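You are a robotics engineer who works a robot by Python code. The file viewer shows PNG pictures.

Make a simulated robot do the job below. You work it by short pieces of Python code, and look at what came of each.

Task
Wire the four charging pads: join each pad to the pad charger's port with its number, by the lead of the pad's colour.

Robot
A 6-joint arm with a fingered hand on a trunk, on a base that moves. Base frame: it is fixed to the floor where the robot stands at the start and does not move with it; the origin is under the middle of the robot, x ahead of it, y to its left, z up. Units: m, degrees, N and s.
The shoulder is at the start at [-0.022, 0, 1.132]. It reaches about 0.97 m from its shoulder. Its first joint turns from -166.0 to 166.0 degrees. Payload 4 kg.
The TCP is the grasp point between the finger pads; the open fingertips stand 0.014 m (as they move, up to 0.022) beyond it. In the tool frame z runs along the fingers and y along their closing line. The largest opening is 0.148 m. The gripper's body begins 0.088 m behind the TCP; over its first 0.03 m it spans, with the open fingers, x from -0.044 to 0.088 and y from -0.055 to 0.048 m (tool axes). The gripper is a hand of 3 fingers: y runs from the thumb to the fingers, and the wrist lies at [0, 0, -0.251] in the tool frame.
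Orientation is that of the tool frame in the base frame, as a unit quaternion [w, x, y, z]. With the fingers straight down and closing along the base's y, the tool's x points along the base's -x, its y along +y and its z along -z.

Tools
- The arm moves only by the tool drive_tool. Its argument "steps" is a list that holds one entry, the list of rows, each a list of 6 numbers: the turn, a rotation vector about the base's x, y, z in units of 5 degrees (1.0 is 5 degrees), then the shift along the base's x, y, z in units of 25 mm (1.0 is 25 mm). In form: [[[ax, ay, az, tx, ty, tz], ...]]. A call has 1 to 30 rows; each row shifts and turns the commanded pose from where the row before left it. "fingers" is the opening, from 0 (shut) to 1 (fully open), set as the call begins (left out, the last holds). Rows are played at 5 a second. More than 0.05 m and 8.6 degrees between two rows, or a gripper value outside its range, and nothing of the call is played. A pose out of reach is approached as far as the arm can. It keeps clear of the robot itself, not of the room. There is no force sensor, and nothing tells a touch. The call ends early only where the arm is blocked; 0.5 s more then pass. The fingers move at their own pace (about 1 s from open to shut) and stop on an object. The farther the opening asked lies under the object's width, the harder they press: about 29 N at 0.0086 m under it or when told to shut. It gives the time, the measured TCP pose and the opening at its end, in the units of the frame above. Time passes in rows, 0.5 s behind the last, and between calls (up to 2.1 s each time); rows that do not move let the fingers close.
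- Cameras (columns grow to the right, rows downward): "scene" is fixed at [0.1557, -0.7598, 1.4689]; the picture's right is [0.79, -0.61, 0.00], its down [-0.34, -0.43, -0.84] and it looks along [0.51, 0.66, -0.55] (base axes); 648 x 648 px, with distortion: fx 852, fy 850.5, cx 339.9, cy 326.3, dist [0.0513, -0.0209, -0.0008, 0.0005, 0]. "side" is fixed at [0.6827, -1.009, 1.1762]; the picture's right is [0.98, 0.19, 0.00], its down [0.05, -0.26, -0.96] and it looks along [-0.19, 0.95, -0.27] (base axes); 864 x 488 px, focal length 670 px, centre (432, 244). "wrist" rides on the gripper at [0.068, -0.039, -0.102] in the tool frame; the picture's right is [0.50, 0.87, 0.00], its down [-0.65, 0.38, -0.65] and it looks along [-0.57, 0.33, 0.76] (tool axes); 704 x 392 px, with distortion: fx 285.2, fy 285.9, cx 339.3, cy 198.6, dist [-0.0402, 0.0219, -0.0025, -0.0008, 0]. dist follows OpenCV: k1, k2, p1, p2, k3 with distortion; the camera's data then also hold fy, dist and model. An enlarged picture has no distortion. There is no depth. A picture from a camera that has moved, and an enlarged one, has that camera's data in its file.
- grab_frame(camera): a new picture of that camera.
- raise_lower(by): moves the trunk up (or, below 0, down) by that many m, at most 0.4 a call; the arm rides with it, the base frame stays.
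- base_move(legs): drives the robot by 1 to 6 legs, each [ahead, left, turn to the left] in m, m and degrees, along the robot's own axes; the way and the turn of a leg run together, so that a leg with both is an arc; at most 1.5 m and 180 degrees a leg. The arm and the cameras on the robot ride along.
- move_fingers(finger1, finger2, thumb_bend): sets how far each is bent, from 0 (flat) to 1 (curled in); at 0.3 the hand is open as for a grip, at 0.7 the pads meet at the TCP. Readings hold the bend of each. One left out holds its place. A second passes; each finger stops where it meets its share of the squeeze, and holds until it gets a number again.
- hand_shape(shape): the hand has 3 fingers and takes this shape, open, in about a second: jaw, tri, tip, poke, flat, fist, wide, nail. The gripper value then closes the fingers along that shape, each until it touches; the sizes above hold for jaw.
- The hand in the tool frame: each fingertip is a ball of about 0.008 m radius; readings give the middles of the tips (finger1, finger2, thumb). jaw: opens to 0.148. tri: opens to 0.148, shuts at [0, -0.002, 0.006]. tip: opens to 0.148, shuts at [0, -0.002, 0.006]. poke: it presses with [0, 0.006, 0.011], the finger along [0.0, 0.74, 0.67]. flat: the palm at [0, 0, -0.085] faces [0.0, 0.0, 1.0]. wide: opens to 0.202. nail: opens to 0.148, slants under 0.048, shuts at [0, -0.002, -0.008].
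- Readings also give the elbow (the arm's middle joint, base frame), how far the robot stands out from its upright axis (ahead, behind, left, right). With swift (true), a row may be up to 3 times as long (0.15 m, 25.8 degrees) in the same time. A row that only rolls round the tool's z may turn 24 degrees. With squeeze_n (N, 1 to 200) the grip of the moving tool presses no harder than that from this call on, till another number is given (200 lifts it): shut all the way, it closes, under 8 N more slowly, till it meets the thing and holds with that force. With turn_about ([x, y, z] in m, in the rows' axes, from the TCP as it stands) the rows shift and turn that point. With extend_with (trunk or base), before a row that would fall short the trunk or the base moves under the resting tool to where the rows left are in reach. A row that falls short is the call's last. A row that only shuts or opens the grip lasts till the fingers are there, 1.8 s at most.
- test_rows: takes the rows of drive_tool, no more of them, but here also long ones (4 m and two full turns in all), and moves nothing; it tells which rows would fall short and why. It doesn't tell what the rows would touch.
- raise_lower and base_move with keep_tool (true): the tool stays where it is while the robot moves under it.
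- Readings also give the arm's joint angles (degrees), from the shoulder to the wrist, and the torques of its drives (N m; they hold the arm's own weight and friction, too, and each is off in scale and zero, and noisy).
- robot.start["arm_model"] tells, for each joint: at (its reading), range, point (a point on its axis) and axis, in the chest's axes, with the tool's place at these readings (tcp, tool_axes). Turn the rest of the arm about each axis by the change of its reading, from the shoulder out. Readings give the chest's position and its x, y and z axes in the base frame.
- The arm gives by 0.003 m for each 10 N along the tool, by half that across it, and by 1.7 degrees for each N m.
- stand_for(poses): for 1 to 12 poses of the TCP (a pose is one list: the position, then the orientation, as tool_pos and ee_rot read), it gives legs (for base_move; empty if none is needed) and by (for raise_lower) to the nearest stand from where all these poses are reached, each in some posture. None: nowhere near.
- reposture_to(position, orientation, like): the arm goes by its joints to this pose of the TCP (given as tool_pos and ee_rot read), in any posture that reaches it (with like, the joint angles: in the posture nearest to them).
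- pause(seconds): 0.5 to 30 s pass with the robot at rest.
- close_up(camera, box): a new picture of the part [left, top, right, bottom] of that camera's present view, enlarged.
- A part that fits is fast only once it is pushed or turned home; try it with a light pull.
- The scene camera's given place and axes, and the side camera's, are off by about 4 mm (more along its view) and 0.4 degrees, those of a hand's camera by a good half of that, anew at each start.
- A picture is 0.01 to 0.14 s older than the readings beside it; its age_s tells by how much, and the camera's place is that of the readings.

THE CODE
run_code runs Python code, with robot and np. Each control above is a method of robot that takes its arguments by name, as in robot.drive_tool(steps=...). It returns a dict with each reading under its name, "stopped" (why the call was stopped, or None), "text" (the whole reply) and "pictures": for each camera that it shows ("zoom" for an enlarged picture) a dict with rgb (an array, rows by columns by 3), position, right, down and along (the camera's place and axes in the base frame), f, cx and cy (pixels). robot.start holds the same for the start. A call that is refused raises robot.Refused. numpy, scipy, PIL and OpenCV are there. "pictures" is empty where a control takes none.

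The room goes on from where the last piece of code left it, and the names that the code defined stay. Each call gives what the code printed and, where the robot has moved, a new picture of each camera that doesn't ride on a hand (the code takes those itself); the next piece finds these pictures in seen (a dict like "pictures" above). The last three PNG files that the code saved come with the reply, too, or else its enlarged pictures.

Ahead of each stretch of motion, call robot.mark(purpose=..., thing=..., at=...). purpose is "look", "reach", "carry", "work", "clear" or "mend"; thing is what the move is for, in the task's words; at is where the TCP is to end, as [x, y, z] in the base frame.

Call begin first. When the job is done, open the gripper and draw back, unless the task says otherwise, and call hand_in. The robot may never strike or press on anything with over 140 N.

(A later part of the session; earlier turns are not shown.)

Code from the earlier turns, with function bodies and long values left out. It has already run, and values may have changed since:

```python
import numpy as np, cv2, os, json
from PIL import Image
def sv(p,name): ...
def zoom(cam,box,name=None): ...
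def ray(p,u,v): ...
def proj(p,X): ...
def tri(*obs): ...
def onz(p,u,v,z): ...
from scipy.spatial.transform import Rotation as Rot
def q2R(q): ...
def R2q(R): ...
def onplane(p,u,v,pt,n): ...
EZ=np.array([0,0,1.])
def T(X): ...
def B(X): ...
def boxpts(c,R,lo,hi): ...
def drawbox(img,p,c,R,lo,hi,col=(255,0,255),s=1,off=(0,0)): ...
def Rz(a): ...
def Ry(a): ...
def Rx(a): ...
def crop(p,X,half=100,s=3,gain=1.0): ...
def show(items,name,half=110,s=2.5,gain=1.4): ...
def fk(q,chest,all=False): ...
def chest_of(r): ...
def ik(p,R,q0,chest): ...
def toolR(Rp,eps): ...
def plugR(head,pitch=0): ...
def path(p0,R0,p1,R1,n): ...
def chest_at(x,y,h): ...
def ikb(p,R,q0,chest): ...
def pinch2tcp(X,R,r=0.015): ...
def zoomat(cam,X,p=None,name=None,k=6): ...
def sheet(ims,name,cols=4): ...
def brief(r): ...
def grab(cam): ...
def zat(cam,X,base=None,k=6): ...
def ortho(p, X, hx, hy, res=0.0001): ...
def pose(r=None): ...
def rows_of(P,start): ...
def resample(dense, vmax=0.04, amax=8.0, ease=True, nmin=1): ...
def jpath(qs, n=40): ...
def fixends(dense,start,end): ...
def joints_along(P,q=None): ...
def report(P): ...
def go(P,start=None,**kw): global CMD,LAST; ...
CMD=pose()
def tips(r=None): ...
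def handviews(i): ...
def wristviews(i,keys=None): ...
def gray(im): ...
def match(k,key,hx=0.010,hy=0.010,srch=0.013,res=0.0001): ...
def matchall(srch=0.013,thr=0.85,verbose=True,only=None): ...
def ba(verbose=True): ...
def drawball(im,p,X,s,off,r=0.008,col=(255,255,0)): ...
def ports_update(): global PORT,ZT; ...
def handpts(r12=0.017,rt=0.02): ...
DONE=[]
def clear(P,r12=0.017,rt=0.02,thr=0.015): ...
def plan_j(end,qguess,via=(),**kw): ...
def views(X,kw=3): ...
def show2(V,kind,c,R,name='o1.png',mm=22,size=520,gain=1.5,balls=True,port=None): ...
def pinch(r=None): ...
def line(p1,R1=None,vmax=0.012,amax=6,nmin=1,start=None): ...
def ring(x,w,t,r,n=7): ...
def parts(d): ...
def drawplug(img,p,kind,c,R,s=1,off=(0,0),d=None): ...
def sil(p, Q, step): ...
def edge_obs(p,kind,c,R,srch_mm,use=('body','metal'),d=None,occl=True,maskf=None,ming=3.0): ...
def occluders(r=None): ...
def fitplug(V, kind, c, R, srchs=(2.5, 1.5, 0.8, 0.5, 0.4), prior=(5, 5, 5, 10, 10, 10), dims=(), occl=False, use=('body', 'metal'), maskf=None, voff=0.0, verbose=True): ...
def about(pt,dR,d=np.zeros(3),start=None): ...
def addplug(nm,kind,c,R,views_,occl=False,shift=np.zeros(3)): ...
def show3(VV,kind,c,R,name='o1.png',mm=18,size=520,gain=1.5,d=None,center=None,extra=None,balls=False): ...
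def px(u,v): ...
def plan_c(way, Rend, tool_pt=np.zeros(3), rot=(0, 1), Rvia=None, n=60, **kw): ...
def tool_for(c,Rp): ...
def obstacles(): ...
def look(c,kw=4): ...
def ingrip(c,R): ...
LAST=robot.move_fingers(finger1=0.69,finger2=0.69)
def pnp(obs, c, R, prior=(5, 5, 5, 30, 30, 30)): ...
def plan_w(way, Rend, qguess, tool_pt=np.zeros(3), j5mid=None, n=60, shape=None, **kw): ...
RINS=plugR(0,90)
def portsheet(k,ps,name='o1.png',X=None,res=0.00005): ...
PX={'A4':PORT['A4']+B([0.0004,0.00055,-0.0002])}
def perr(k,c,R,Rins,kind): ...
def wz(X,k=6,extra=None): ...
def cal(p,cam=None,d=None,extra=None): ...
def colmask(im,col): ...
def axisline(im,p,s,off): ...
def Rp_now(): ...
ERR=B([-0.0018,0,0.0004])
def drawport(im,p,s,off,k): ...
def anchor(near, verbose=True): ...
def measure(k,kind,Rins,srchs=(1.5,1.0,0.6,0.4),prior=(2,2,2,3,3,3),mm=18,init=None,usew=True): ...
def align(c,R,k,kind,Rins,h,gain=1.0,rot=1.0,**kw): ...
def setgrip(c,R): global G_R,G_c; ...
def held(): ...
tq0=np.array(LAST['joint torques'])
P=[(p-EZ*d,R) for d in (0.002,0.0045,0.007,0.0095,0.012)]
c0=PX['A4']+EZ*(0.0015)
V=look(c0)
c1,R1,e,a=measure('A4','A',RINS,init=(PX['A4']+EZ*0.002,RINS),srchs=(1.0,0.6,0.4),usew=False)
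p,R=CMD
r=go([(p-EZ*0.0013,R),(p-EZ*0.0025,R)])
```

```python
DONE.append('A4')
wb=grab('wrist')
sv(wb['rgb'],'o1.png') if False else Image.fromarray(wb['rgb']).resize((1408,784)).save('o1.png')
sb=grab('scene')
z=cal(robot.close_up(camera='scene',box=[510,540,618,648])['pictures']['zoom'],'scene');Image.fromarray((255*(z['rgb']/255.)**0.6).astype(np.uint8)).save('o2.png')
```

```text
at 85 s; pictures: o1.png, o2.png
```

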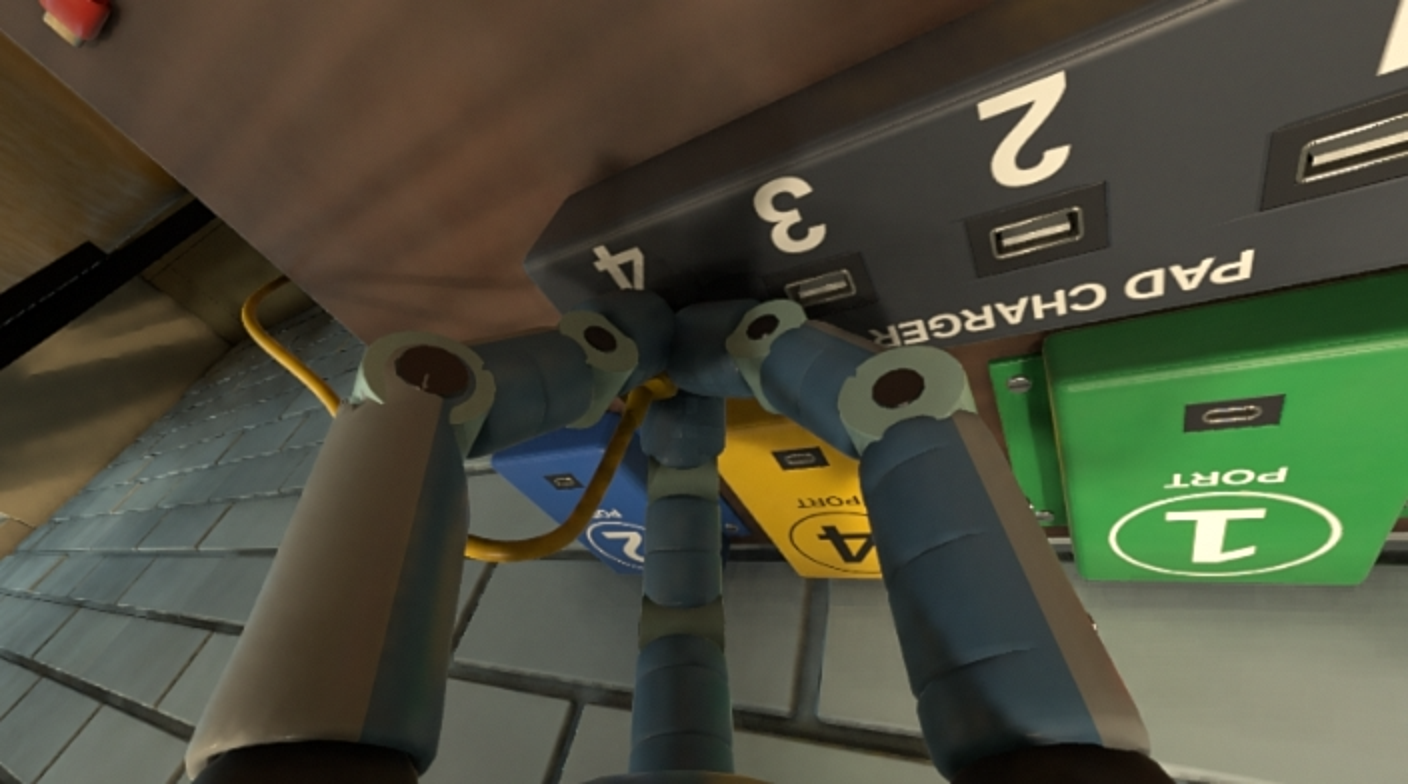

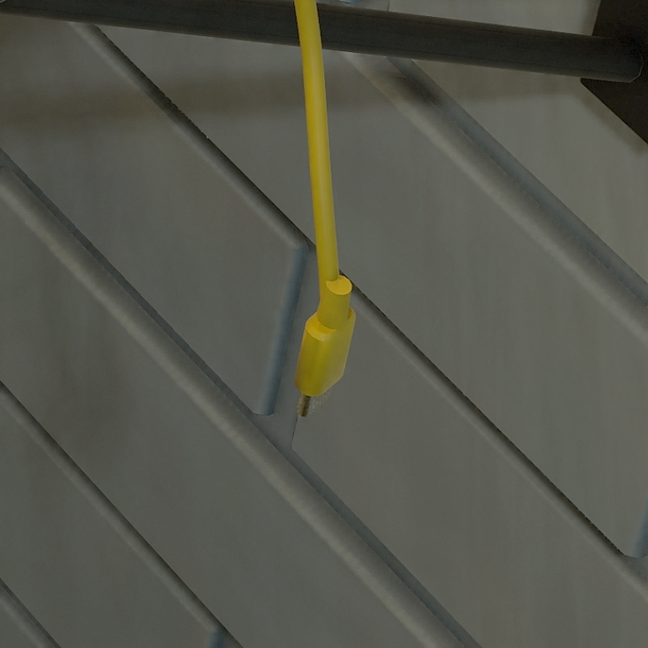

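```python
from scipy import ndimage as ndi
sb=grab('scene');sd=grab('side');wb=grab('wrist')
def centers_rows(p,col,box):
    m=colmask(p['rgb'],col);l,t,r,b=box;out=[]
    for v in range(t,b):
        u=np.where(m[v,l:r])[0]
        if len(u): out.append((l+u.mean(),v,len(u)))
    return np.array(out)
ms=colmask(sb['rgb'],'y')
# scene cable centre line
pts=[];u=497.
for v in range(350,586):
    us=np.where(ms[v,int(u)-5:int(u)+7])[0]
    if len(us) and len(us)<7: u=int(u)-5+us.mean();pts.append((u,v))
    else: u+=0.33
pts=np.array(pts);print(pts[::15])
m2=colmask(sd['rgb'],'y');m2[:,665:]=0;m2[:290]=0;D2=ndi.distance_transform_edt(~m2)-ndi.distance_transform_edt(m2)
m3=colmask(wb['rgb'],'y');m3[:,330:]=0;D3=ndi.distance_transform_edt(~m3)-ndi.distance_transform_edt(m3)
for u,v in pts[::12]:
    o,d=ray(sb,u,v);ts=np.linspace(0.85,1.15,601);X=o+ts[:,None]*d;o_=[]
    for p,D in ((sd,D2),(wb,D3)):
        uv=proj(p,X);ok=(uv[:,0]>0)&(uv[:,0]<D.shape[1]-1)&(uv[:,1]>0)&(uv[:,1]<D.shape[0]-1)
        val=np.where(ok,ndi.map_coordinates(D,[uv[:,1],uv[:,0]],order=1),99);i=val.argmin();o_.append((np.round(T(X[i]),3),round(val[i],1)))
    print(round(u),v,o_)
o,d=ray(sb,564.5,599)
for z in (0.66,0.68,0.70,0.72,0.74): print(z,T(onz(sb,564.5,599,z)))
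```

```text
[[493.     350.    ]
 [497.     365.    ]
 [504.6667 382.    ]
 [511.     398.    ]
 [517.     413.    ]
 [522.6    428.    ]
 [527.     443.    ]
 [532.5    458.    ]
 [537.5    473.    ]
 [545.5    492.    ]
 [551.5    507.    ]
 [556.     522.    ]
 [559.     537.    ]
 [561.5    552.    ]
 [562.     567.    ]
 [564.5    585.    ]]
493 350.0 [(array([ 0.829, -0.113,  0.902]), np.float64(-1.5)), (array([ 0.829, -0.112,  0.901]), np.float64(-4.6))]
496 362.0 [(array([ 0.822, -0.128,  0.896]), np.float64(-1.1)), (array([ 0.845, -0.103,  0.872]), np.float64(-1.9))]
500 374.0 [(array([ 0.819, -0.14 ,  0.888]), np.float64(-0.5)), (array([ 0.85 , -0.107,  0.855]), np.float64(-1.8))]
507 389.0 [(array([ 0.814, -0.16 ,  0.881]), np.float64(-0.2)), (array([ 0.858, -0.114,  0.834]), np.float64(-2.2))]
512 401.0 [(array([ 0.812, -0.173,  0.874]), np.float64(-0.8)), (array([ 0.813, -0.171,  0.872]), np.float64(-0.1))]
517 413.0 [(array([ 0.811, -0.184,  0.864]), np.float64(-1.1)), (array([ 0.811, -0.184,  0.864]), np.float64(-1.8))]
520 425.0 [(array([ 0.807, -0.196,  0.857]), np.float64(-1.2)), (array([ 0.806, -0.196,  0.858]), np.float64(-2.6))]
526 437.0 [(array([ 0.803, -0.21 ,  0.852]), np.float64(-1.2)), (array([ 0.803, -0.21 ,  0.851]), np.float64(-2.1))]
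529 449.0 [(array([ 0.799, -0.222,  0.845]), np.float64(-1.0)), (array([ 0.798, -0.222,  0.846]), np.float64(-1.8))]
534 461.0 [(array([ 0.796, -0.234,  0.838]), np.float64(-1.0)), (array([ 0.795, -0.235,  0.839]), np.float64(-1.9))]
538 473.0 [(array([ 0.793, -0.245,  0.831]), np.float64(-1.9)), (array([ 0.792, -0.246,  0.832]), np.float64(-1.0))]
544 489.0 [(array([ 0.792, -0.26 ,  0.82 ]), np.float64(-3.0)), (array([ 0.791, -0.26 ,  0.821]), np.float64(-0.7))]
550 501.0 [(array([ 0.794, -0.268,  0.808]), np.float64(-2.9)), (array([ 0.792, -0.269,  0.81 ]), np.float64(-1.0))]
554 513.0 [(array([ 0.797, -0.274,  0.794]), np.float64(-1.0)), (array([ 0.792, -0.278,  0.8  ]), np.float64(2.7))]
556 525.0 [(array([ 0.8  , -0.278,  0.778]), np.float64(-1.9)), (array([ 0.789, -0.287,  0.791]), np.float64(8.4))]
559 537.0 [(array([ 0.8  , -0.284,  0.765]), np.float64(-2.0)), (array([ 0.787, -0.296,  0.783]), np.float64(14.2))]
561 549.0 [(array([ 0.793, -0.296,  0.761]), np.float64(7.7)), (array([ 0.783, -0.304,  0.774]), np.float64(20.2))]
562 561.0 [(array([ 0.776, -0.314,  0.769]), np.float64(26.0)), (array([ 0.76 , -0.327,  0.791]), np.float64(24.1))]
564 576.0 [(array([ 0.708, -0.375,  0.848]), np.float64(40.5)), (array([ 0.755, -0.337,  0.781]), np.float64(16.9))]
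0.66 [ 0.8196 -0.2938  0.66  ]
0.68 [ 0.8059 -0.3046  0.68  ]
0.7 [ 0.7922 -0.3153  0.7   ]
0.72 [ 0.7784 -0.326   0.72  ]
0.74 [ 0.7647 -0.3367  0.74  ]
at 85 s; pictures: none, as the robot has not moved
```

```python
def az(a): return B([np.cos(np.radians(a)),np.sin(np.radians(a)),0])
def handR(f1az,lean=0,leanaz=0):
    # hand pointing down, finger1 at table azimuth f1az; the wrist leans by lean toward leanaz
    x=az(f1az+30);z=-EZ;R=np.stack([x,np.cross(z,x),z],1)
    return Rot.from_rotvec(np.cross(EZ,az(leanaz))*np.radians(lean)).as_matrix()@R
def fingaz(R):
    return [round(float(np.degrees(np.arctan2(*T(R@np.array(d))[[1,0]])))) for d in ([0.866,0.5,0],[-0.866,0.5,0],[0,-1,0])]
print(fingaz(CMD[1]),fingaz(handR(135)))
Rg=handR(135,22,-130)
pl=B([0.802,-0.308,0.688])
pre=pl-Rg[:,2]*0.055
p0,R0=CMD
save=CMD;CMD=(p0+EZ*0.0045,R0)
P=plan_c([p0+EZ*0.0045-R0[:,2]*0.04,B([0.832,-0.10,0.955]),B([0.80,-0.24,0.935]),B([0.777,-0.335,0.83]),pre],Rg,rot=(0.2,0.85),vmax=0.035,amax=7)
print(len(P));report(P);clear(P,0.02,0.02,thr=0.02)
print(robot.test_rows(steps=[rows_of(P+[(pl,Rg)],save)[:30]])['text'][:300])
CMD=save
```

```text
[91, -28, -150] [135, 15, -105]
16
[ 0.844 -0.085  0.862] z [ 0.02 -0.3  -0.95] wrist [ 0.839 -0.01   1.101] [ 27  33  86 -16  46 -39   0]
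[ 0.842 -0.078  0.895] z [ 0.02 -0.3  -0.95] wrist [ 0.837 -0.003  1.135] [ 27  30  85 -15  50 -40   0]
[ 0.838 -0.083  0.929] z [ 0.02 -0.3  -0.95] wrist [ 0.833 -0.009  1.168] [ 28  27  84 -14  53 -43   0]
[ 0.831 -0.102  0.956] z [ 0.07 -0.24 -0.97] wrist [ 0.814 -0.041  1.199] [ 32  24  84  -7  54 -56   0]
[ 0.824 -0.133  0.966] z [ 0.11 -0.18 -0.98] wrist [ 0.795 -0.087  1.212] [ 38  25  82   0  54 -70   0]
[ 0.816 -0.166  0.964] z [ 0.14 -0.13 -0.98] wrist [ 0.78  -0.134  1.21 ] [ 43  27  80   7  55 -82   0]
[ 0.809 -0.198  0.954] z [ 0.17 -0.08 -0.98] wrist [ 0.767 -0.178  1.201] [ 47  30  77  12  56 -93   0]
[ 0.802 -0.229  0.941] z [ 0.19 -0.03 -0.98] wrist [ 0.755 -0.221  1.187] [  51   34   73   17   58 -102    0]
[ 0.796 -0.258  0.924] z [ 0.21  0.02 -0.98] wrist [ 0.743 -0.263  1.169] [  54   39   68   21   61 -110    0]
[ 0.789 -0.285  0.904] z [ 0.22  0.07 -0.97] wrist [ 0.733 -0.303  1.148] [  57   44   62   24   64 -118    0]
[ 0.783 -0.309  0.88 ] z [ 0.23  0.13 -0.96] wrist [ 0.724 -0.342  1.122] [  60   51   54   26   69 -124    0]
[ 0.778 -0.327  0.852] z [ 0.24  0.2  -0.95] wrist [ 0.718 -0.377  1.09 ] [  61   59   45   29   74 -130    0]
[ 0.777 -0.337  0.819] z [ 0.24  0.27 -0.93] wrist [ 0.717 -0.404  1.053] [  62   68   31   30   81 -134    0]
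[ 0.781 -0.335  0.785] z [ 0.24  0.29 -0.93] wrist [ 0.72  -0.407  1.018] [  62   73   26   31   82 -135    0]
[ 0.786 -0.327  0.752] z [ 0.24  0.29 -0.93] wrist [ 0.726 -0.399  0.985] [  61   75   28   31   79 -136    0]
[ 0.789 -0.324  0.739] z [ 0.24  0.29 -0.93] wrist [ 0.728 -0.396  0.972] [  60   76   28   32   77 -136    0]
clear: {'charger/f1mid': (19.3, 0), 'charger/f1tip': (8.2, 0), 'charger/f2tip': (17.4, 0), 'charger/thtip': (16.9, 0), 'plugA4/f1tip': (16.8, 0), 'plugA4/f2tip': (8.1, 0), 'plugA4/thmid': (17.9, 0), 'plugA4/thtip': (3.2, 0), 'srA4/f2mid': (17.9, 0), 'srA4/f2tip': (8.8, 0), 'srA4/thmid': (13.6, 0), 'srA4/thtip': (3.9, 0)}
every row is in reach
fingertips at the last pose, as now bent (base frame): [[0.746, -0.416, 0.686], [0.758, -0.418, 0.687], [0.746, -0.428, 0.681]]
at 85 s; pictures: scene, side
```

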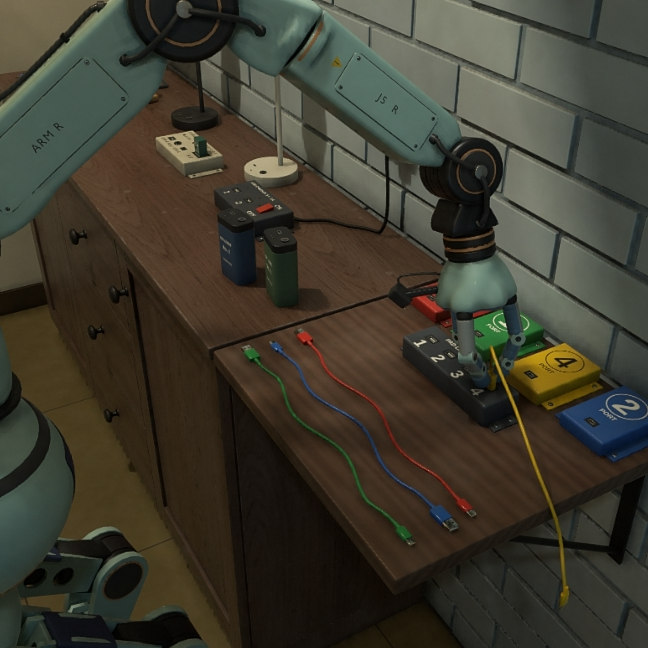

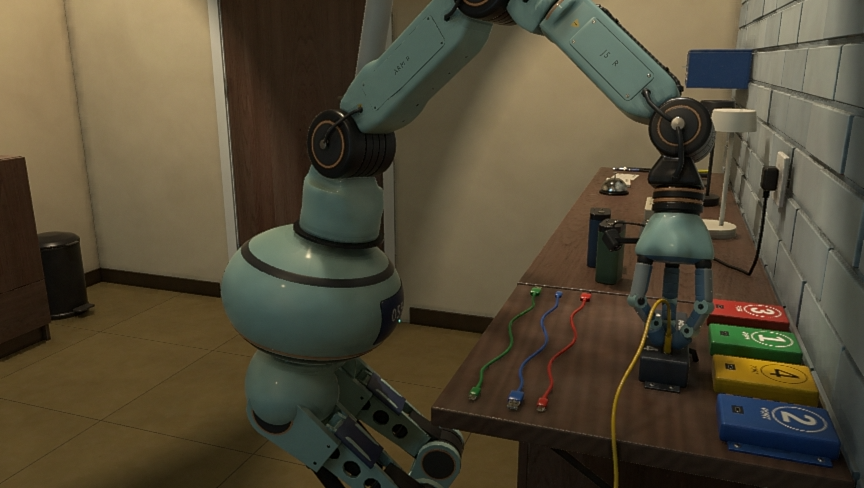

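```python
ZY=zat('scene',B([0.802,-0.308,0.688]))
robot.mark(purpose='clear',thing='yellow lead: let go of the large plug',at=list(map(float,p0+EZ*0.0045-R0[:,2]*0.04)))
go([(p0+EZ*0.0045,R0)])
robot.mark(purpose='reach',thing='yellow lead: small plug',at=list(map(float,pl)))
go([CMD]+P,fingers=0.2)
wb=grab('wrist');Image.fromarray((255*(wb['rgb']/255.)**0.7).astype(np.uint8)).resize((1408,784)).save('o1.png')
print(proj(wb,pl))
```

```text
t 85.3 T [ 0.8416 -0.0907  0.8509] err mm [-1.8  0.1  1.5] deg [ 0.01 -0.08  0.16] w 0.0073 [0.72, 0.7, 0.68] [[0.0036, 0.0023, 0.0034], [-0.0083, 0.0047, 0.005], [0.0001, -0.0101, 0.0045]] [27.8, 33.4, 0.0, 86.4, -15.9, 44.8, -39.0]
t 90.0 T [ 0.7867 -0.3226  0.7392] err mm [-2.   1.1  0.2] deg [-0.13  0.11 -0.01] w 0.0294 [0.62, 0.62, 0.62] [[0.0205, 0.0112, 0.0065], [-0.0201, 0.0121, 0.0063], [0.0, -0.0222, 0.006]] [60.3, 74.8, 0.0, 30.6, 31.7, 76.6, -136.6]
[[338.1508 127.6498]]
at 90 s; pictures: scene, side, o1.png
```

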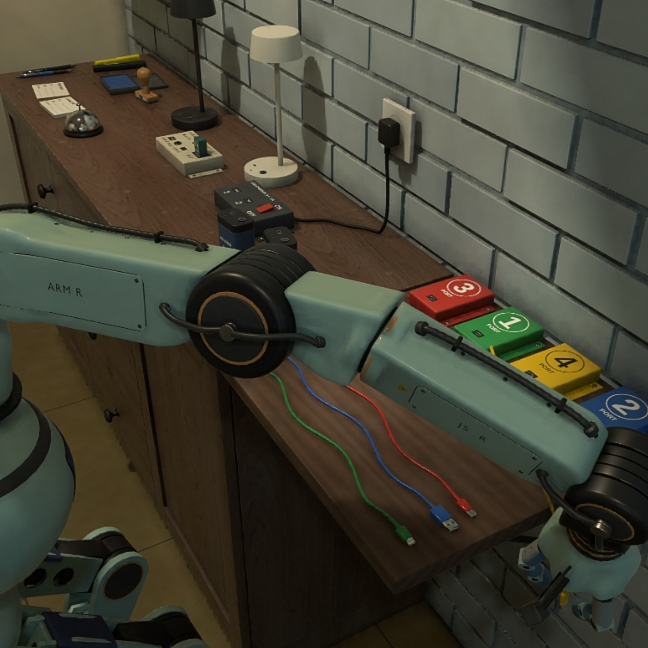

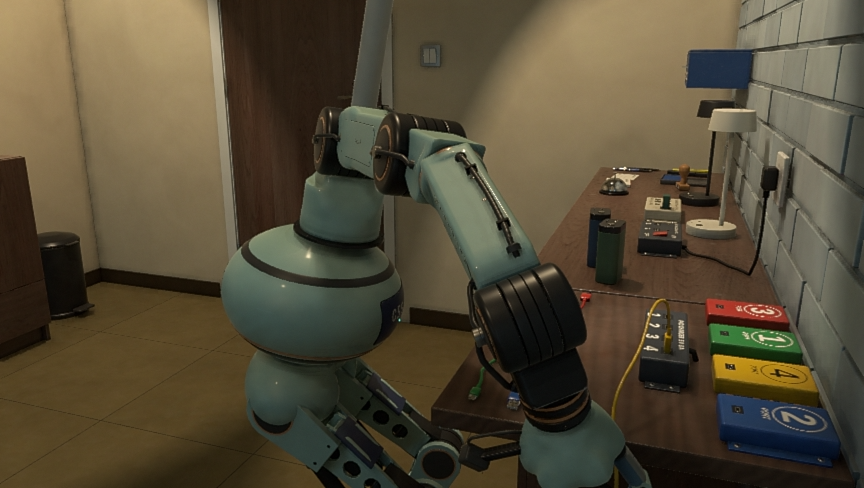

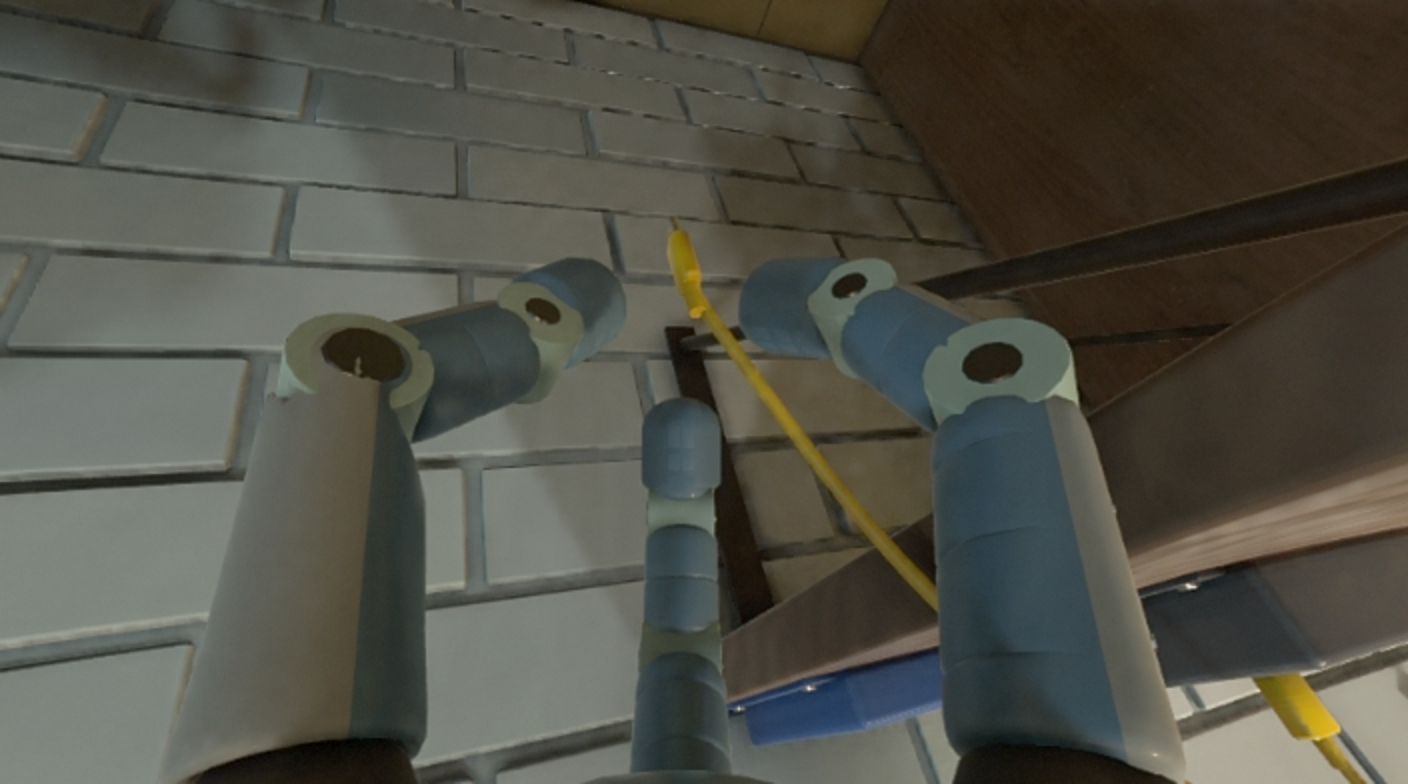

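```python
W1=zat('wrist',pl,wb,k=6)
X,e=tri((wb,342,127),(ZY,*proj(ZY,onz(sb,564.3,599,0.69))[0]));print(T(X),e)
c0=X-EZ*0.008;R0p=plugR(15-90,90)
show3([ZY,W1],'C',c0,R0p,mm=20,size=700,gain=2.0)
```

```text
[ 0.8011 -0.307   0.6875] [0.0013105343826146692, 0.0013105343826145316]
at 90 s; pictures: o1.png
```

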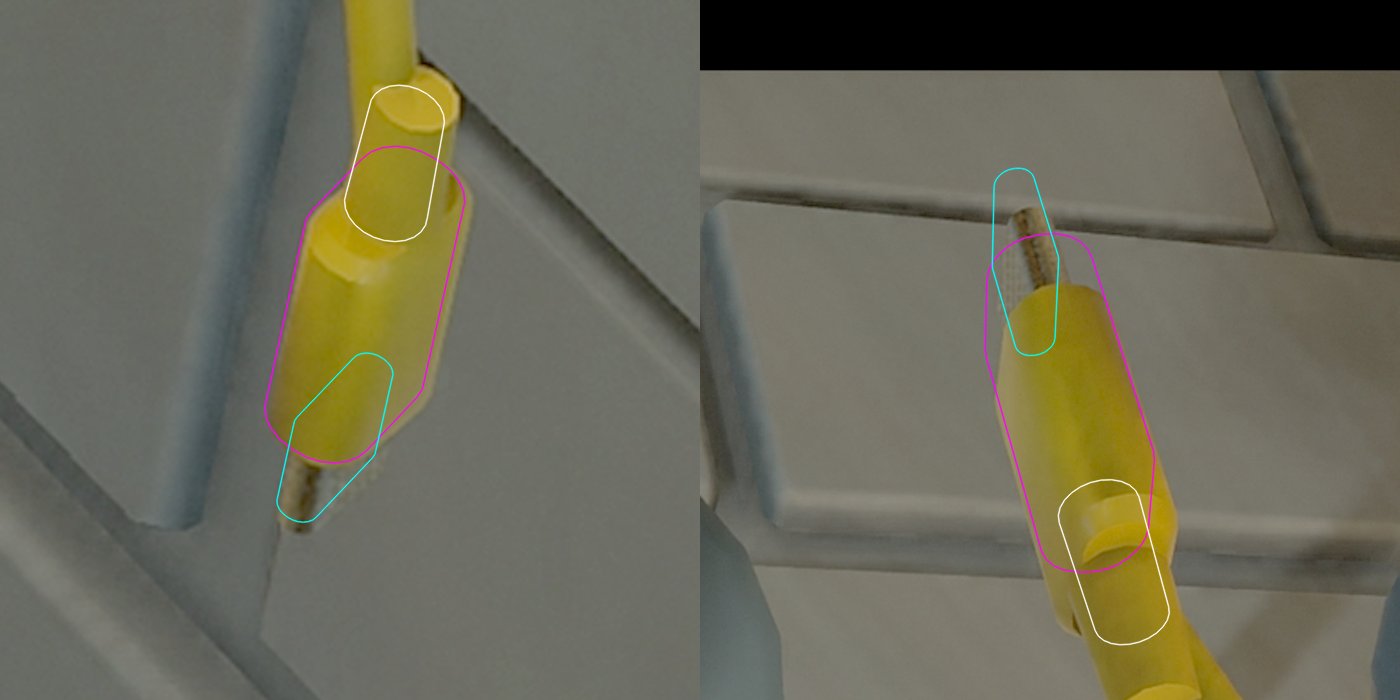

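```python
W1=zat('wrist',pl+EZ*0.004,wb,k=6);show3([ZY,W1],'C',c0,R0p,mm=20,size=700,gain=2.0)
X1,e=tri(px(300,527),px(1020,212));X2,e2=tri(px(418,98),px(1135,715));print(T(X1),e,T(X2),e2)
c1=X1+EZ*0.0066+az(15)*0.003
cY,RY,d,VV=fitplug([W1,ZY],'C',c1,R0p,srchs=(2.5,1.5,1.0,0.6,0.4),voff=1.0,prior=(5,5,5,10,3,3))
show3(VV,'C',cY,RY,mm=20,size=700,gain=2.0)
```

```text
[ 0.7942 -0.3109  0.679 ] [0.0012914525302901191, 0.0012914525302900619] [ 0.7922 -0.3139  0.7186] [0.0005431324226987715, 0.000543132422698935]
fit [ 0.7979 -0.3088  0.6877] fwd [ 0.041  0.025 -0.999] left [0.972 0.229 0.046] n [110, 102] sd [0.4  0.39 0.1  0.28 0.11 0.29] {} voff [0.32 2.84]
at 90 s; pictures: o1.png
```

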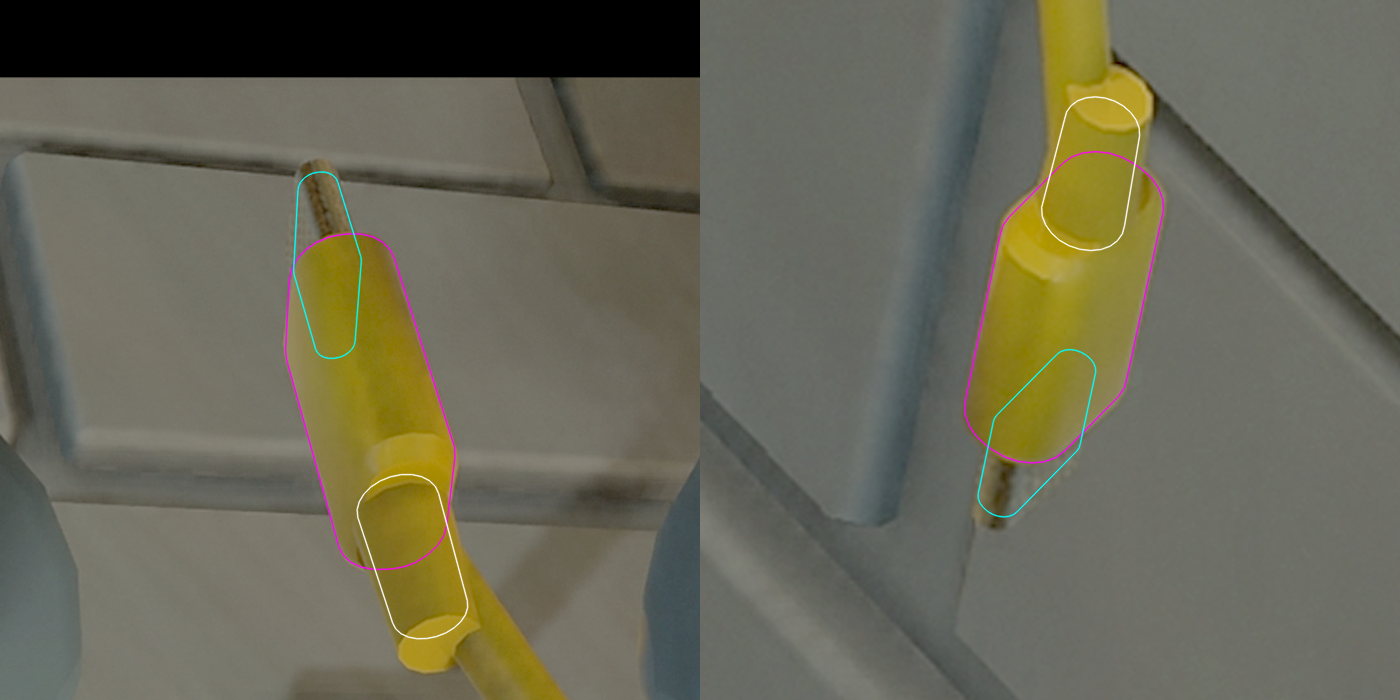

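```python
Rg=handR(133,17,-115)
def gpose(c,R,Rg,back=0.0115,tp=np.array([0,-0.001,0.005])): return c-R[:,0]*back-Rg@tp-(pose()[0]-CMD[0])
g=gpose(cY,RY,Rg)
P=line(g,Rg,vmax=0.012,amax=3);report(P[-1:]);clear(P,0.021,0.021,thr=0.03)
robot.mark(purpose='reach',thing='yellow lead: small plug',at=list(map(float,g)))
go(P)
wb2=grab('wrist');Image.fromarray((255*(wb2['rgb']/255.)**0.7).astype(np.uint8)).resize((1408,784)).save('o2.png')
W2=zat('wrist',cY-RY[:,0]*0.008,wb2,k=4)
show3([W2],'C',cY,RY,mm=22,size=700,gain=2.0,balls=True)
```

```text
[ 0.799 -0.311  0.704] z [ 0.12  0.26 -0.96] wrist [ 0.768 -0.377  0.944] [  56   85   12   25   84 -125    4]
clear: {'table/f1prox': (18.0, 1), 'table/f1mid': (18.0, 1), 'table/palm': (7.7, 4)}
t 91.2 T [ 0.7944 -0.313   0.7123] err mm [-4.7 -2.4  8.3] deg [ 0.17 -1.67  0.25] w 0.0294 [0.62, 0.62, 0.62] [[0.0205, 0.0112, 0.0065], [-0.0201, 0.0121, 0.0063], [0.0, -0.0222, 0.006]] [57.4, 87.1, 0.0, 7.6, 25.8, 86.6, -125.9]
at 91 s; pictures: scene, side, o2.png, o1.png
```

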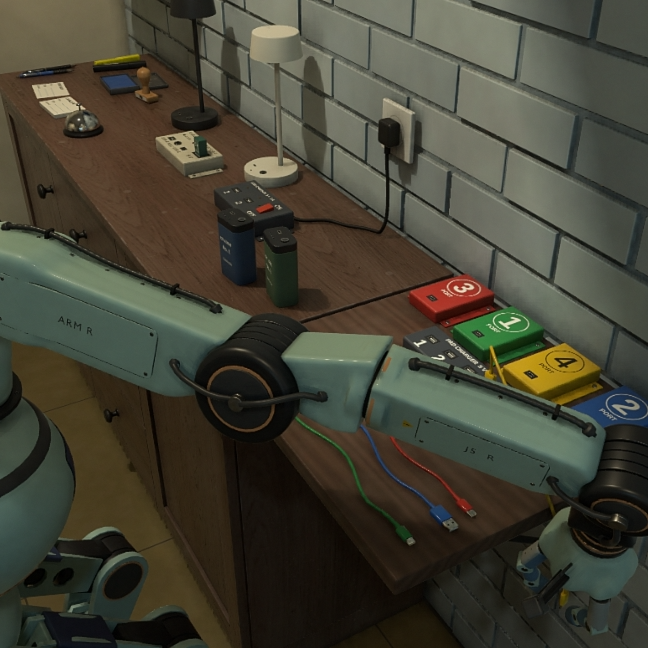

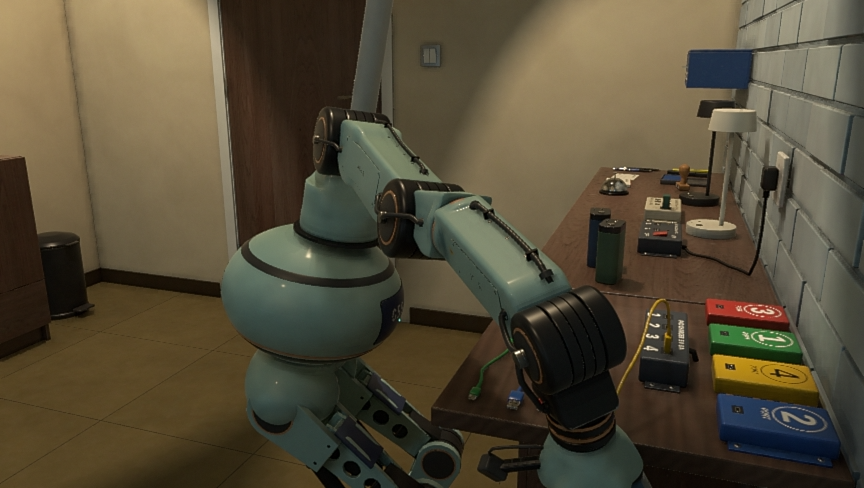

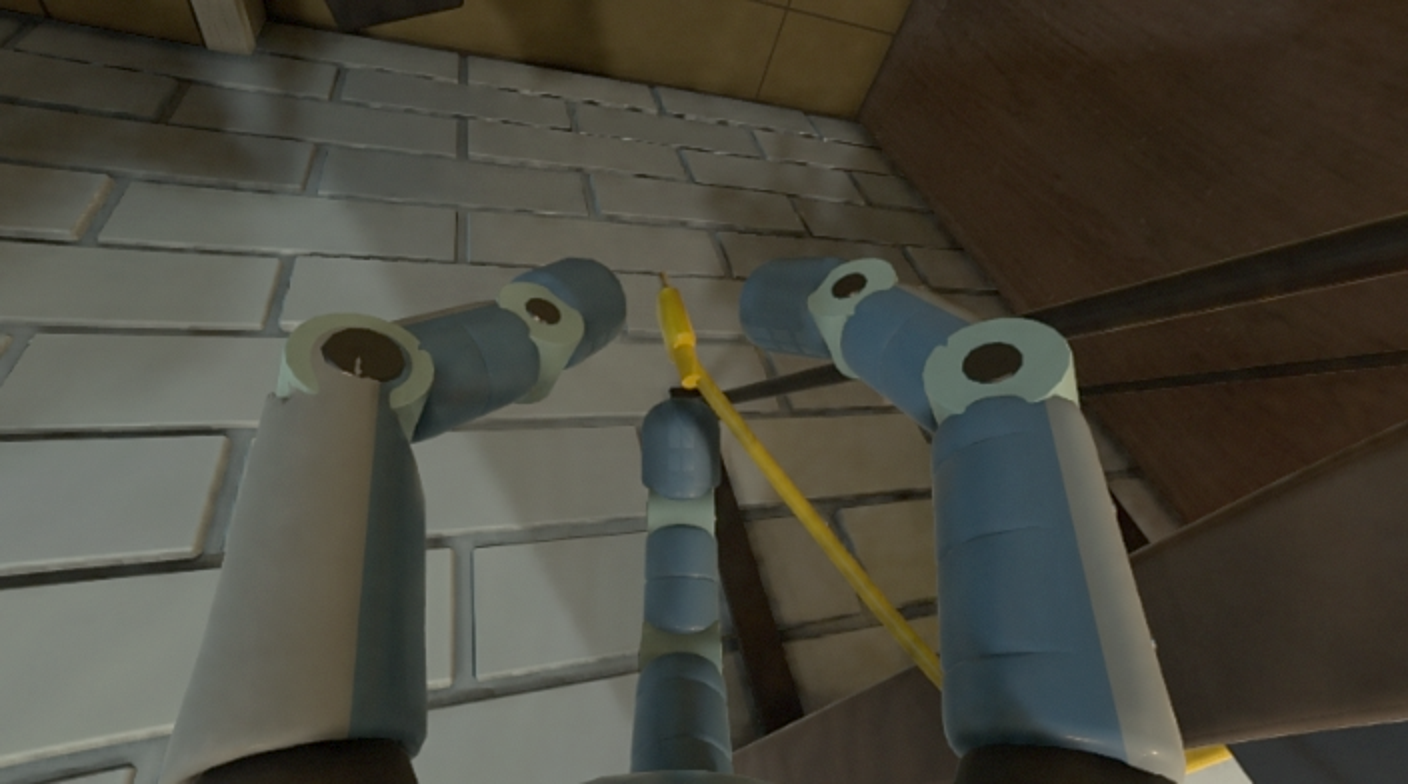

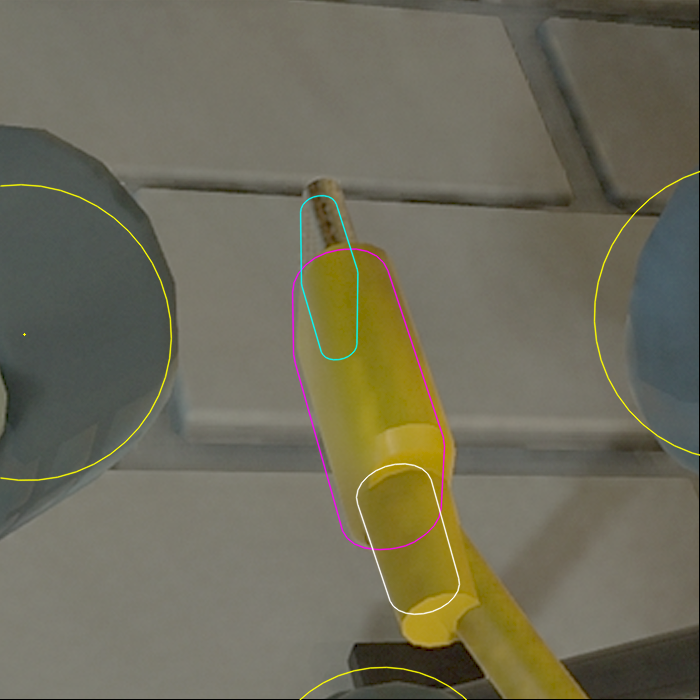

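```python
print(LAST['text'][:900])
cY2,RY2,d,VV=fitplug([W2,W1,ZY],'C',cY,RY,srchs=(1.5,1.0,0.6,0.4),voff=1.5,prior=(3,3,3,10,3,3))
ingrip(cY2,RY2)
for lean,laz in ((20,-128),(21,-132)):
    Rg=handR(133,lean,laz);g=cY2-RY2[:,0]*0.0115-Rg@np.array([0,-0.001,0.005])-ERR
    P=line(g,Rg,vmax=0.005,amax=2);report(P[-1:]);clear(P,0.021,0.021,thr=0.02)
    print(robot.test_rows(steps=[rows_of(P,CMD)])['text'][:260])
print(robot.test_rows(steps=[[[0,0,0,0,0,0]]])['text'][:300]);print(tips(),CMD[0]+np.array(LAST['fingertips'])@CMD[1].T)
```

```text
t: 91.2
tool_pos: [0.7413, -0.4238, 0.7123]
ee_rot: [0.066, 0.212, 0.965, 0.141]
width: 0.0294
shape: jaw
bend: [0.62, 0.62, 0.62]
fingertips: [[0.0205, 0.0112, 0.0065], [-0.0201, 0.0121, 0.0063], [0.0, -0.0222, 0.006]]
joint angles: [57.4, 87.1, 0.0, 7.6, 25.8, 86.6, -125.9]
joint torques: [3.95, -25.37, -0.73, -6.1, 0.57, 0.07, -0.09]
elbow: [0.5067, -0.1907, 0.9775]
out of reach, approached as far as the arm can: row 4 (row 4: the arm is stretched; short by 0.005 m and 1.0 degrees)
joints allow a turn about the tool's z of: [300.0, -40.0]
trunk travel left (down, up): [-0.182, 0.135]
robot x, y, heading: [0.3504, 0.124, 0.0]
stands out: [0.447, 0.312, 0.363, 0.67]
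chest position: [0.2828, 0.126, 1.0379]
chest axes: [[0.9828, -0.0016, -0.1846], [0.0016, 1.0, -0.0001], [0.1846, -0.0002, 0.9828]]
fit [ 0.798  -0.3083  0.6866] fwd [-0.038 -0.017 -0.999] left [ 0.975  0.217 -0.041] n [111, 111, 96] sd [0.33 0.28 0.07 0.26 0.12 0.31] {} voff [-0.32  0.22  1.17  0.04]
balls in plug frame (fwd,left,up) mm [[-20.9, -16.7, -17.0], [-25.4, 18.7, 2.4], [-12.6, -13.9, 21.2]] tool z in plug [ 0.941  0.244 -0.237] tool x [ 0.099 -0.863 -0.495]
[ 0.799 -0.309  0.703] z [ 0.21  0.27 -0.94] wrist [ 0.747 -0.376  0.939] [  58   94   -4   29   89 -124    0]
clear: {'table/f1prox': (18.0, 1), 'table/palm': (5.8, 2)}
every row is in reach
fingertips at the last pose, as now bent (base frame): [[0.729, -0.402, 0.707], [0.765, -0.42, 0.713], [0.734, -0.44, 0.699]]
[ 0.799 -0.309  0.703] z [ 0.24  0.27 -0.93] wrist [ 0.739 -0.375  0.937] [  58   96   -9   30   90 -123    0]
clear: {'table/f1prox': (18.1, 1), 'table/palm': (5.4, 4)}
every row is in reach
fingertips at the last pose, as now bent (base frame): [[0.729, -0.402, 0.706], [0.764, -0.42, 0.713], [0.734, -0.441, 0.698]]
every row is in reach
fingertips at the last pose, as now bent (base frame): [[0.728, -0.404, 0.709], [0.764, -0.422, 0.712], [0.733, -0.443, 0.7]]
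[[ 0.7284 -0.4037  0.7081]
 [ 0.7653 -0.4203  0.7113]
 [ 0.7338 -0.4417  0.6999]] [[ 0.7334 -0.4019  0.7002]
 [ 0.7703 -0.4187  0.7023]
 [ 0.7383 -0.4399  0.6919]]
at 91 s; pictures: scene, side
```

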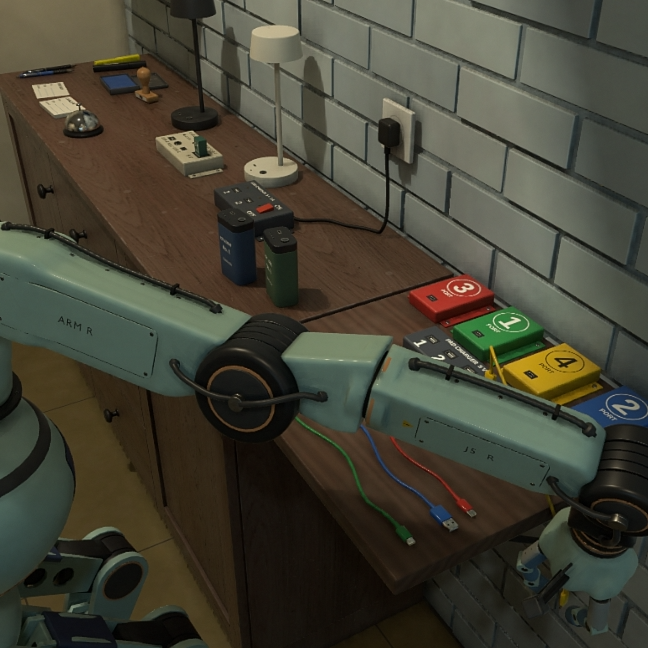

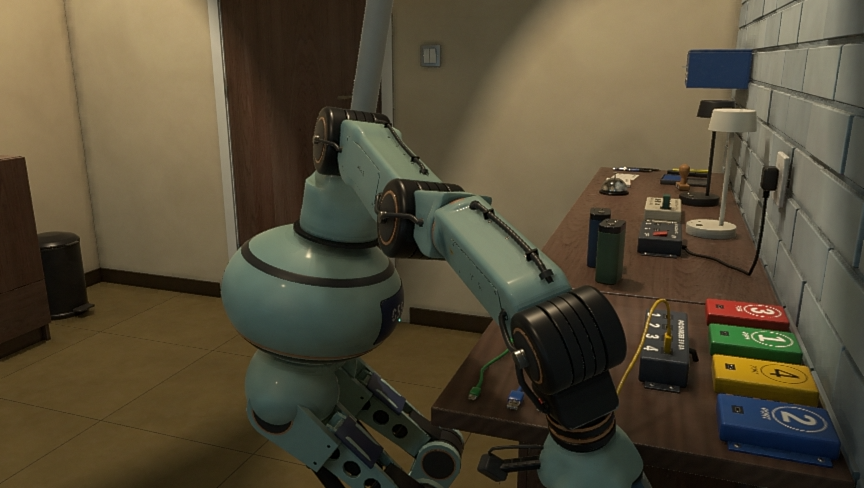

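```python
print(robot.start['arm_model'])
CMD=(pose()[0]-B(ERR) if False else pose()[0]-ERR,pose()[1])
```

```text
{'at': [60.16, 11.31, 0.0, 112.59, 7.89, 52.76, -154.78], 'range': [[-164.0, 164.0], [-84.0, 118.0], [0.0, 0.0], [2.0, 147.0], [-164.0, 164.0], [-115.0, 115.0], [-172.0, 172.0]], 'point': [[0.03, 0.0, -0.1675], [0.03, 0.0, 0.0], [0.041, -0.0191, 0.1101], [0.0851, -0.096, 0.3597], [0.1413, -0.1941, 0.3295], [0.2384, -0.3633, 0.1985], [0.2472, -0.3633, 0.129]], 'axis': [[0.0, 0.0, -1.0], [0.8674, 0.4975, 0.0], [0.0, 0.0, 0.0], [0.8674, 0.4975, 0.0], [0.4129, -0.72, -0.5578], [0.8973, 0.4264, 0.1139], [0.1259, 0.0001, -0.992]], 'slides': [False, False, False, False, False, False, False], 'tcp': [0.2699, -0.3632, -0.0502], 'tool_axes': [[-0.992, -0.0003, -0.1259], [-0.0003, 1.0, 0.0001], [0.1259, 0.0001, -0.992]]}
at 91 s; pictures: none, as the robot has not moved
```

```python
Rg=handR(133,20,-128);g=cY2-RY2[:,0]*0.0115-Rg@np.array([0,-0.001,0.005])-ERR
m=(CMD[0]*0.6+g*0.4,handR(133,19.5,-126))
P=[m,((m[0]+g)/2,Rg),(g,Rg)]
robot.mark(purpose='reach',thing='yellow lead: small plug',at=list(map(float,g)))
go(P);print('reach' in LAST['text'])
wb3=grab('wrist');W3=zat('wrist',cY2-RY2[:,0]*0.008,wb3,k=4)
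cY3,RY3,d,VV=fitplug([W3,W2,W1,ZY],'C',cY2,RY2,srchs=(2,1.5,1.0,0.6,0.4),voff=1.5,prior=(3,3,3,10,3,3));ingrip(cY3,RY3)
show3([W3],'C',cY3,RY3,mm=22,size=700,gain=2.0,balls=True)
```

```text
t 92.1 T [ 0.7976 -0.308   0.7039] err mm [-1.9  0.5  1.2] deg [ 0.03 -0.12  0.13] w 0.0294 [0.62, 0.62, 0.62] [[0.0205, 0.0112, 0.0065], [-0.0201, 0.0121, 0.0063], [0.0, -0.0222, 0.006]] [57.8, 76.8, 0.0, 31.3, 30.1, 72.9, -133.3]
False
fit [ 0.7968 -0.3085  0.6868] fwd [-0.008  0.    -1.   ] left [ 0.974  0.226 -0.008] n [111, 112, 112, 99] sd [0.22 0.26 0.05 0.21 0.09 0.31] {} voff [-0.14  0.96 -0.55  1.13  1.64  1.34]
balls in plug frame (fwd,left,up) mm [[-12.0, -9.8, -21.5], [-17.8, 25.0, -1.4], [-4.4, -7.7, 16.9]] tool z in plug [ 0.937  0.275 -0.213] tool x [ 0.132 -0.848 -0.513]
at 92 s; pictures: scene, side, o1.png
```

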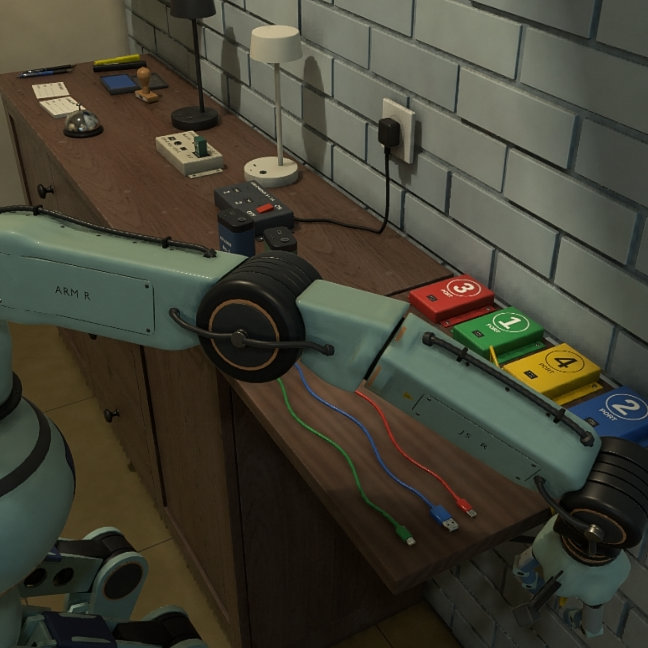

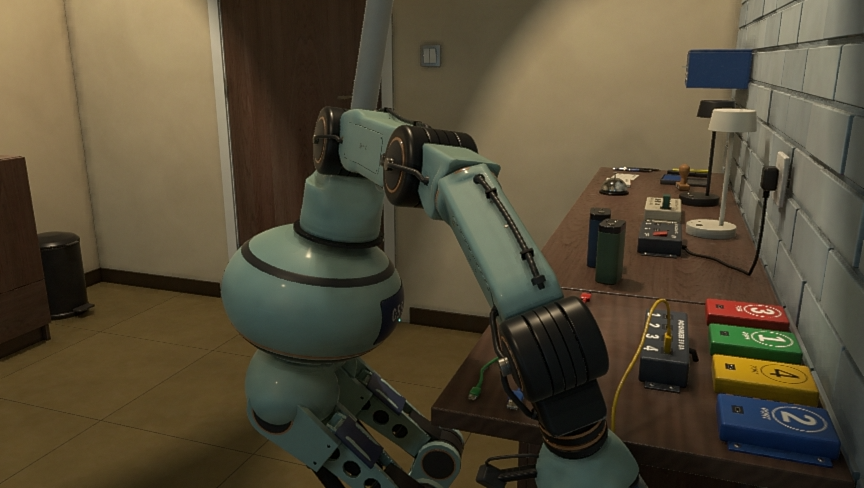

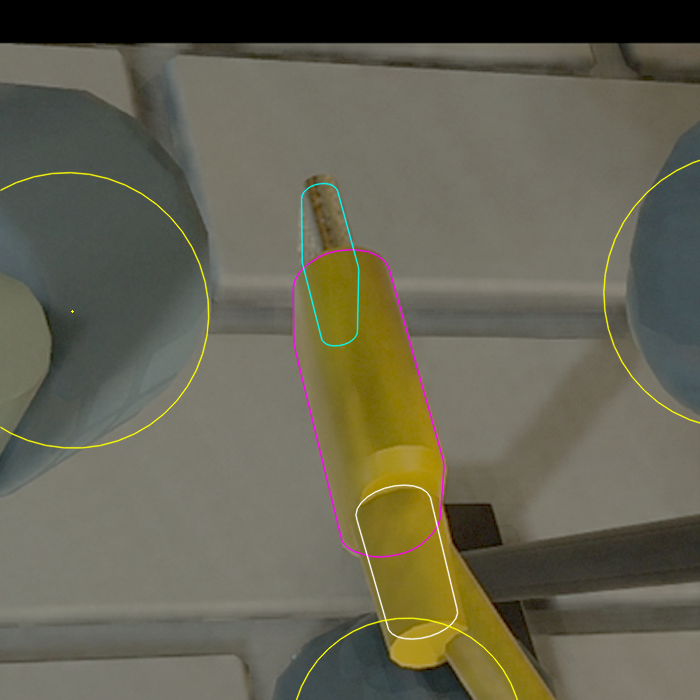

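```python
p,R=CMD;d=RY3@np.array([0.0017,-0.0022,0.0022])
go([(p+d,R)])
go([CMD],fingers=0,squeeze_n=16)
wb4=grab('wrist');Image.fromarray((255*(wb4['rgb']/255.)**0.7).astype(np.uint8)).resize((1408,784)).save('o2.png')
c=cY3;W4=zat('wrist',c-RY3[:,0]*0.008,wb4,k=4);S4=zat('scene',c)
show3([W4,S4],'C',cY3,RY3,mm=22,size=700,gain=2.0,balls=True)
```

```text
t 92.6 T [ 0.7949 -0.3112  0.703 ] err mm [-2.9  0.1  2. ] deg [ 0.04 -0.1   0.02] w 0.0294 [0.62, 0.62, 0.62] [[0.0205, 0.0112, 0.0065], [-0.0201, 0.0121, 0.0063], [0.0, -0.0222, 0.006]] [58.0, 77.6, 0.0, 30.0, 30.0, 73.5, -133.2]
t 93.9 T [ 0.795  -0.311   0.7032] err mm [-2.8  0.2  2.2] deg [ 0.04 -0.1   0.02] w 0.0036 [0.69, 0.72, 0.69] [[0.0084, 0.0064, 0.0055], [-0.0038, 0.0015, 0.0035], [0.0001, -0.0077, 0.0047]] [58.0, 77.6, 0.0, 30.0, 30.0, 73.5, -133.2]
at 94 s; pictures: scene, side, o2.png, o1.png
```

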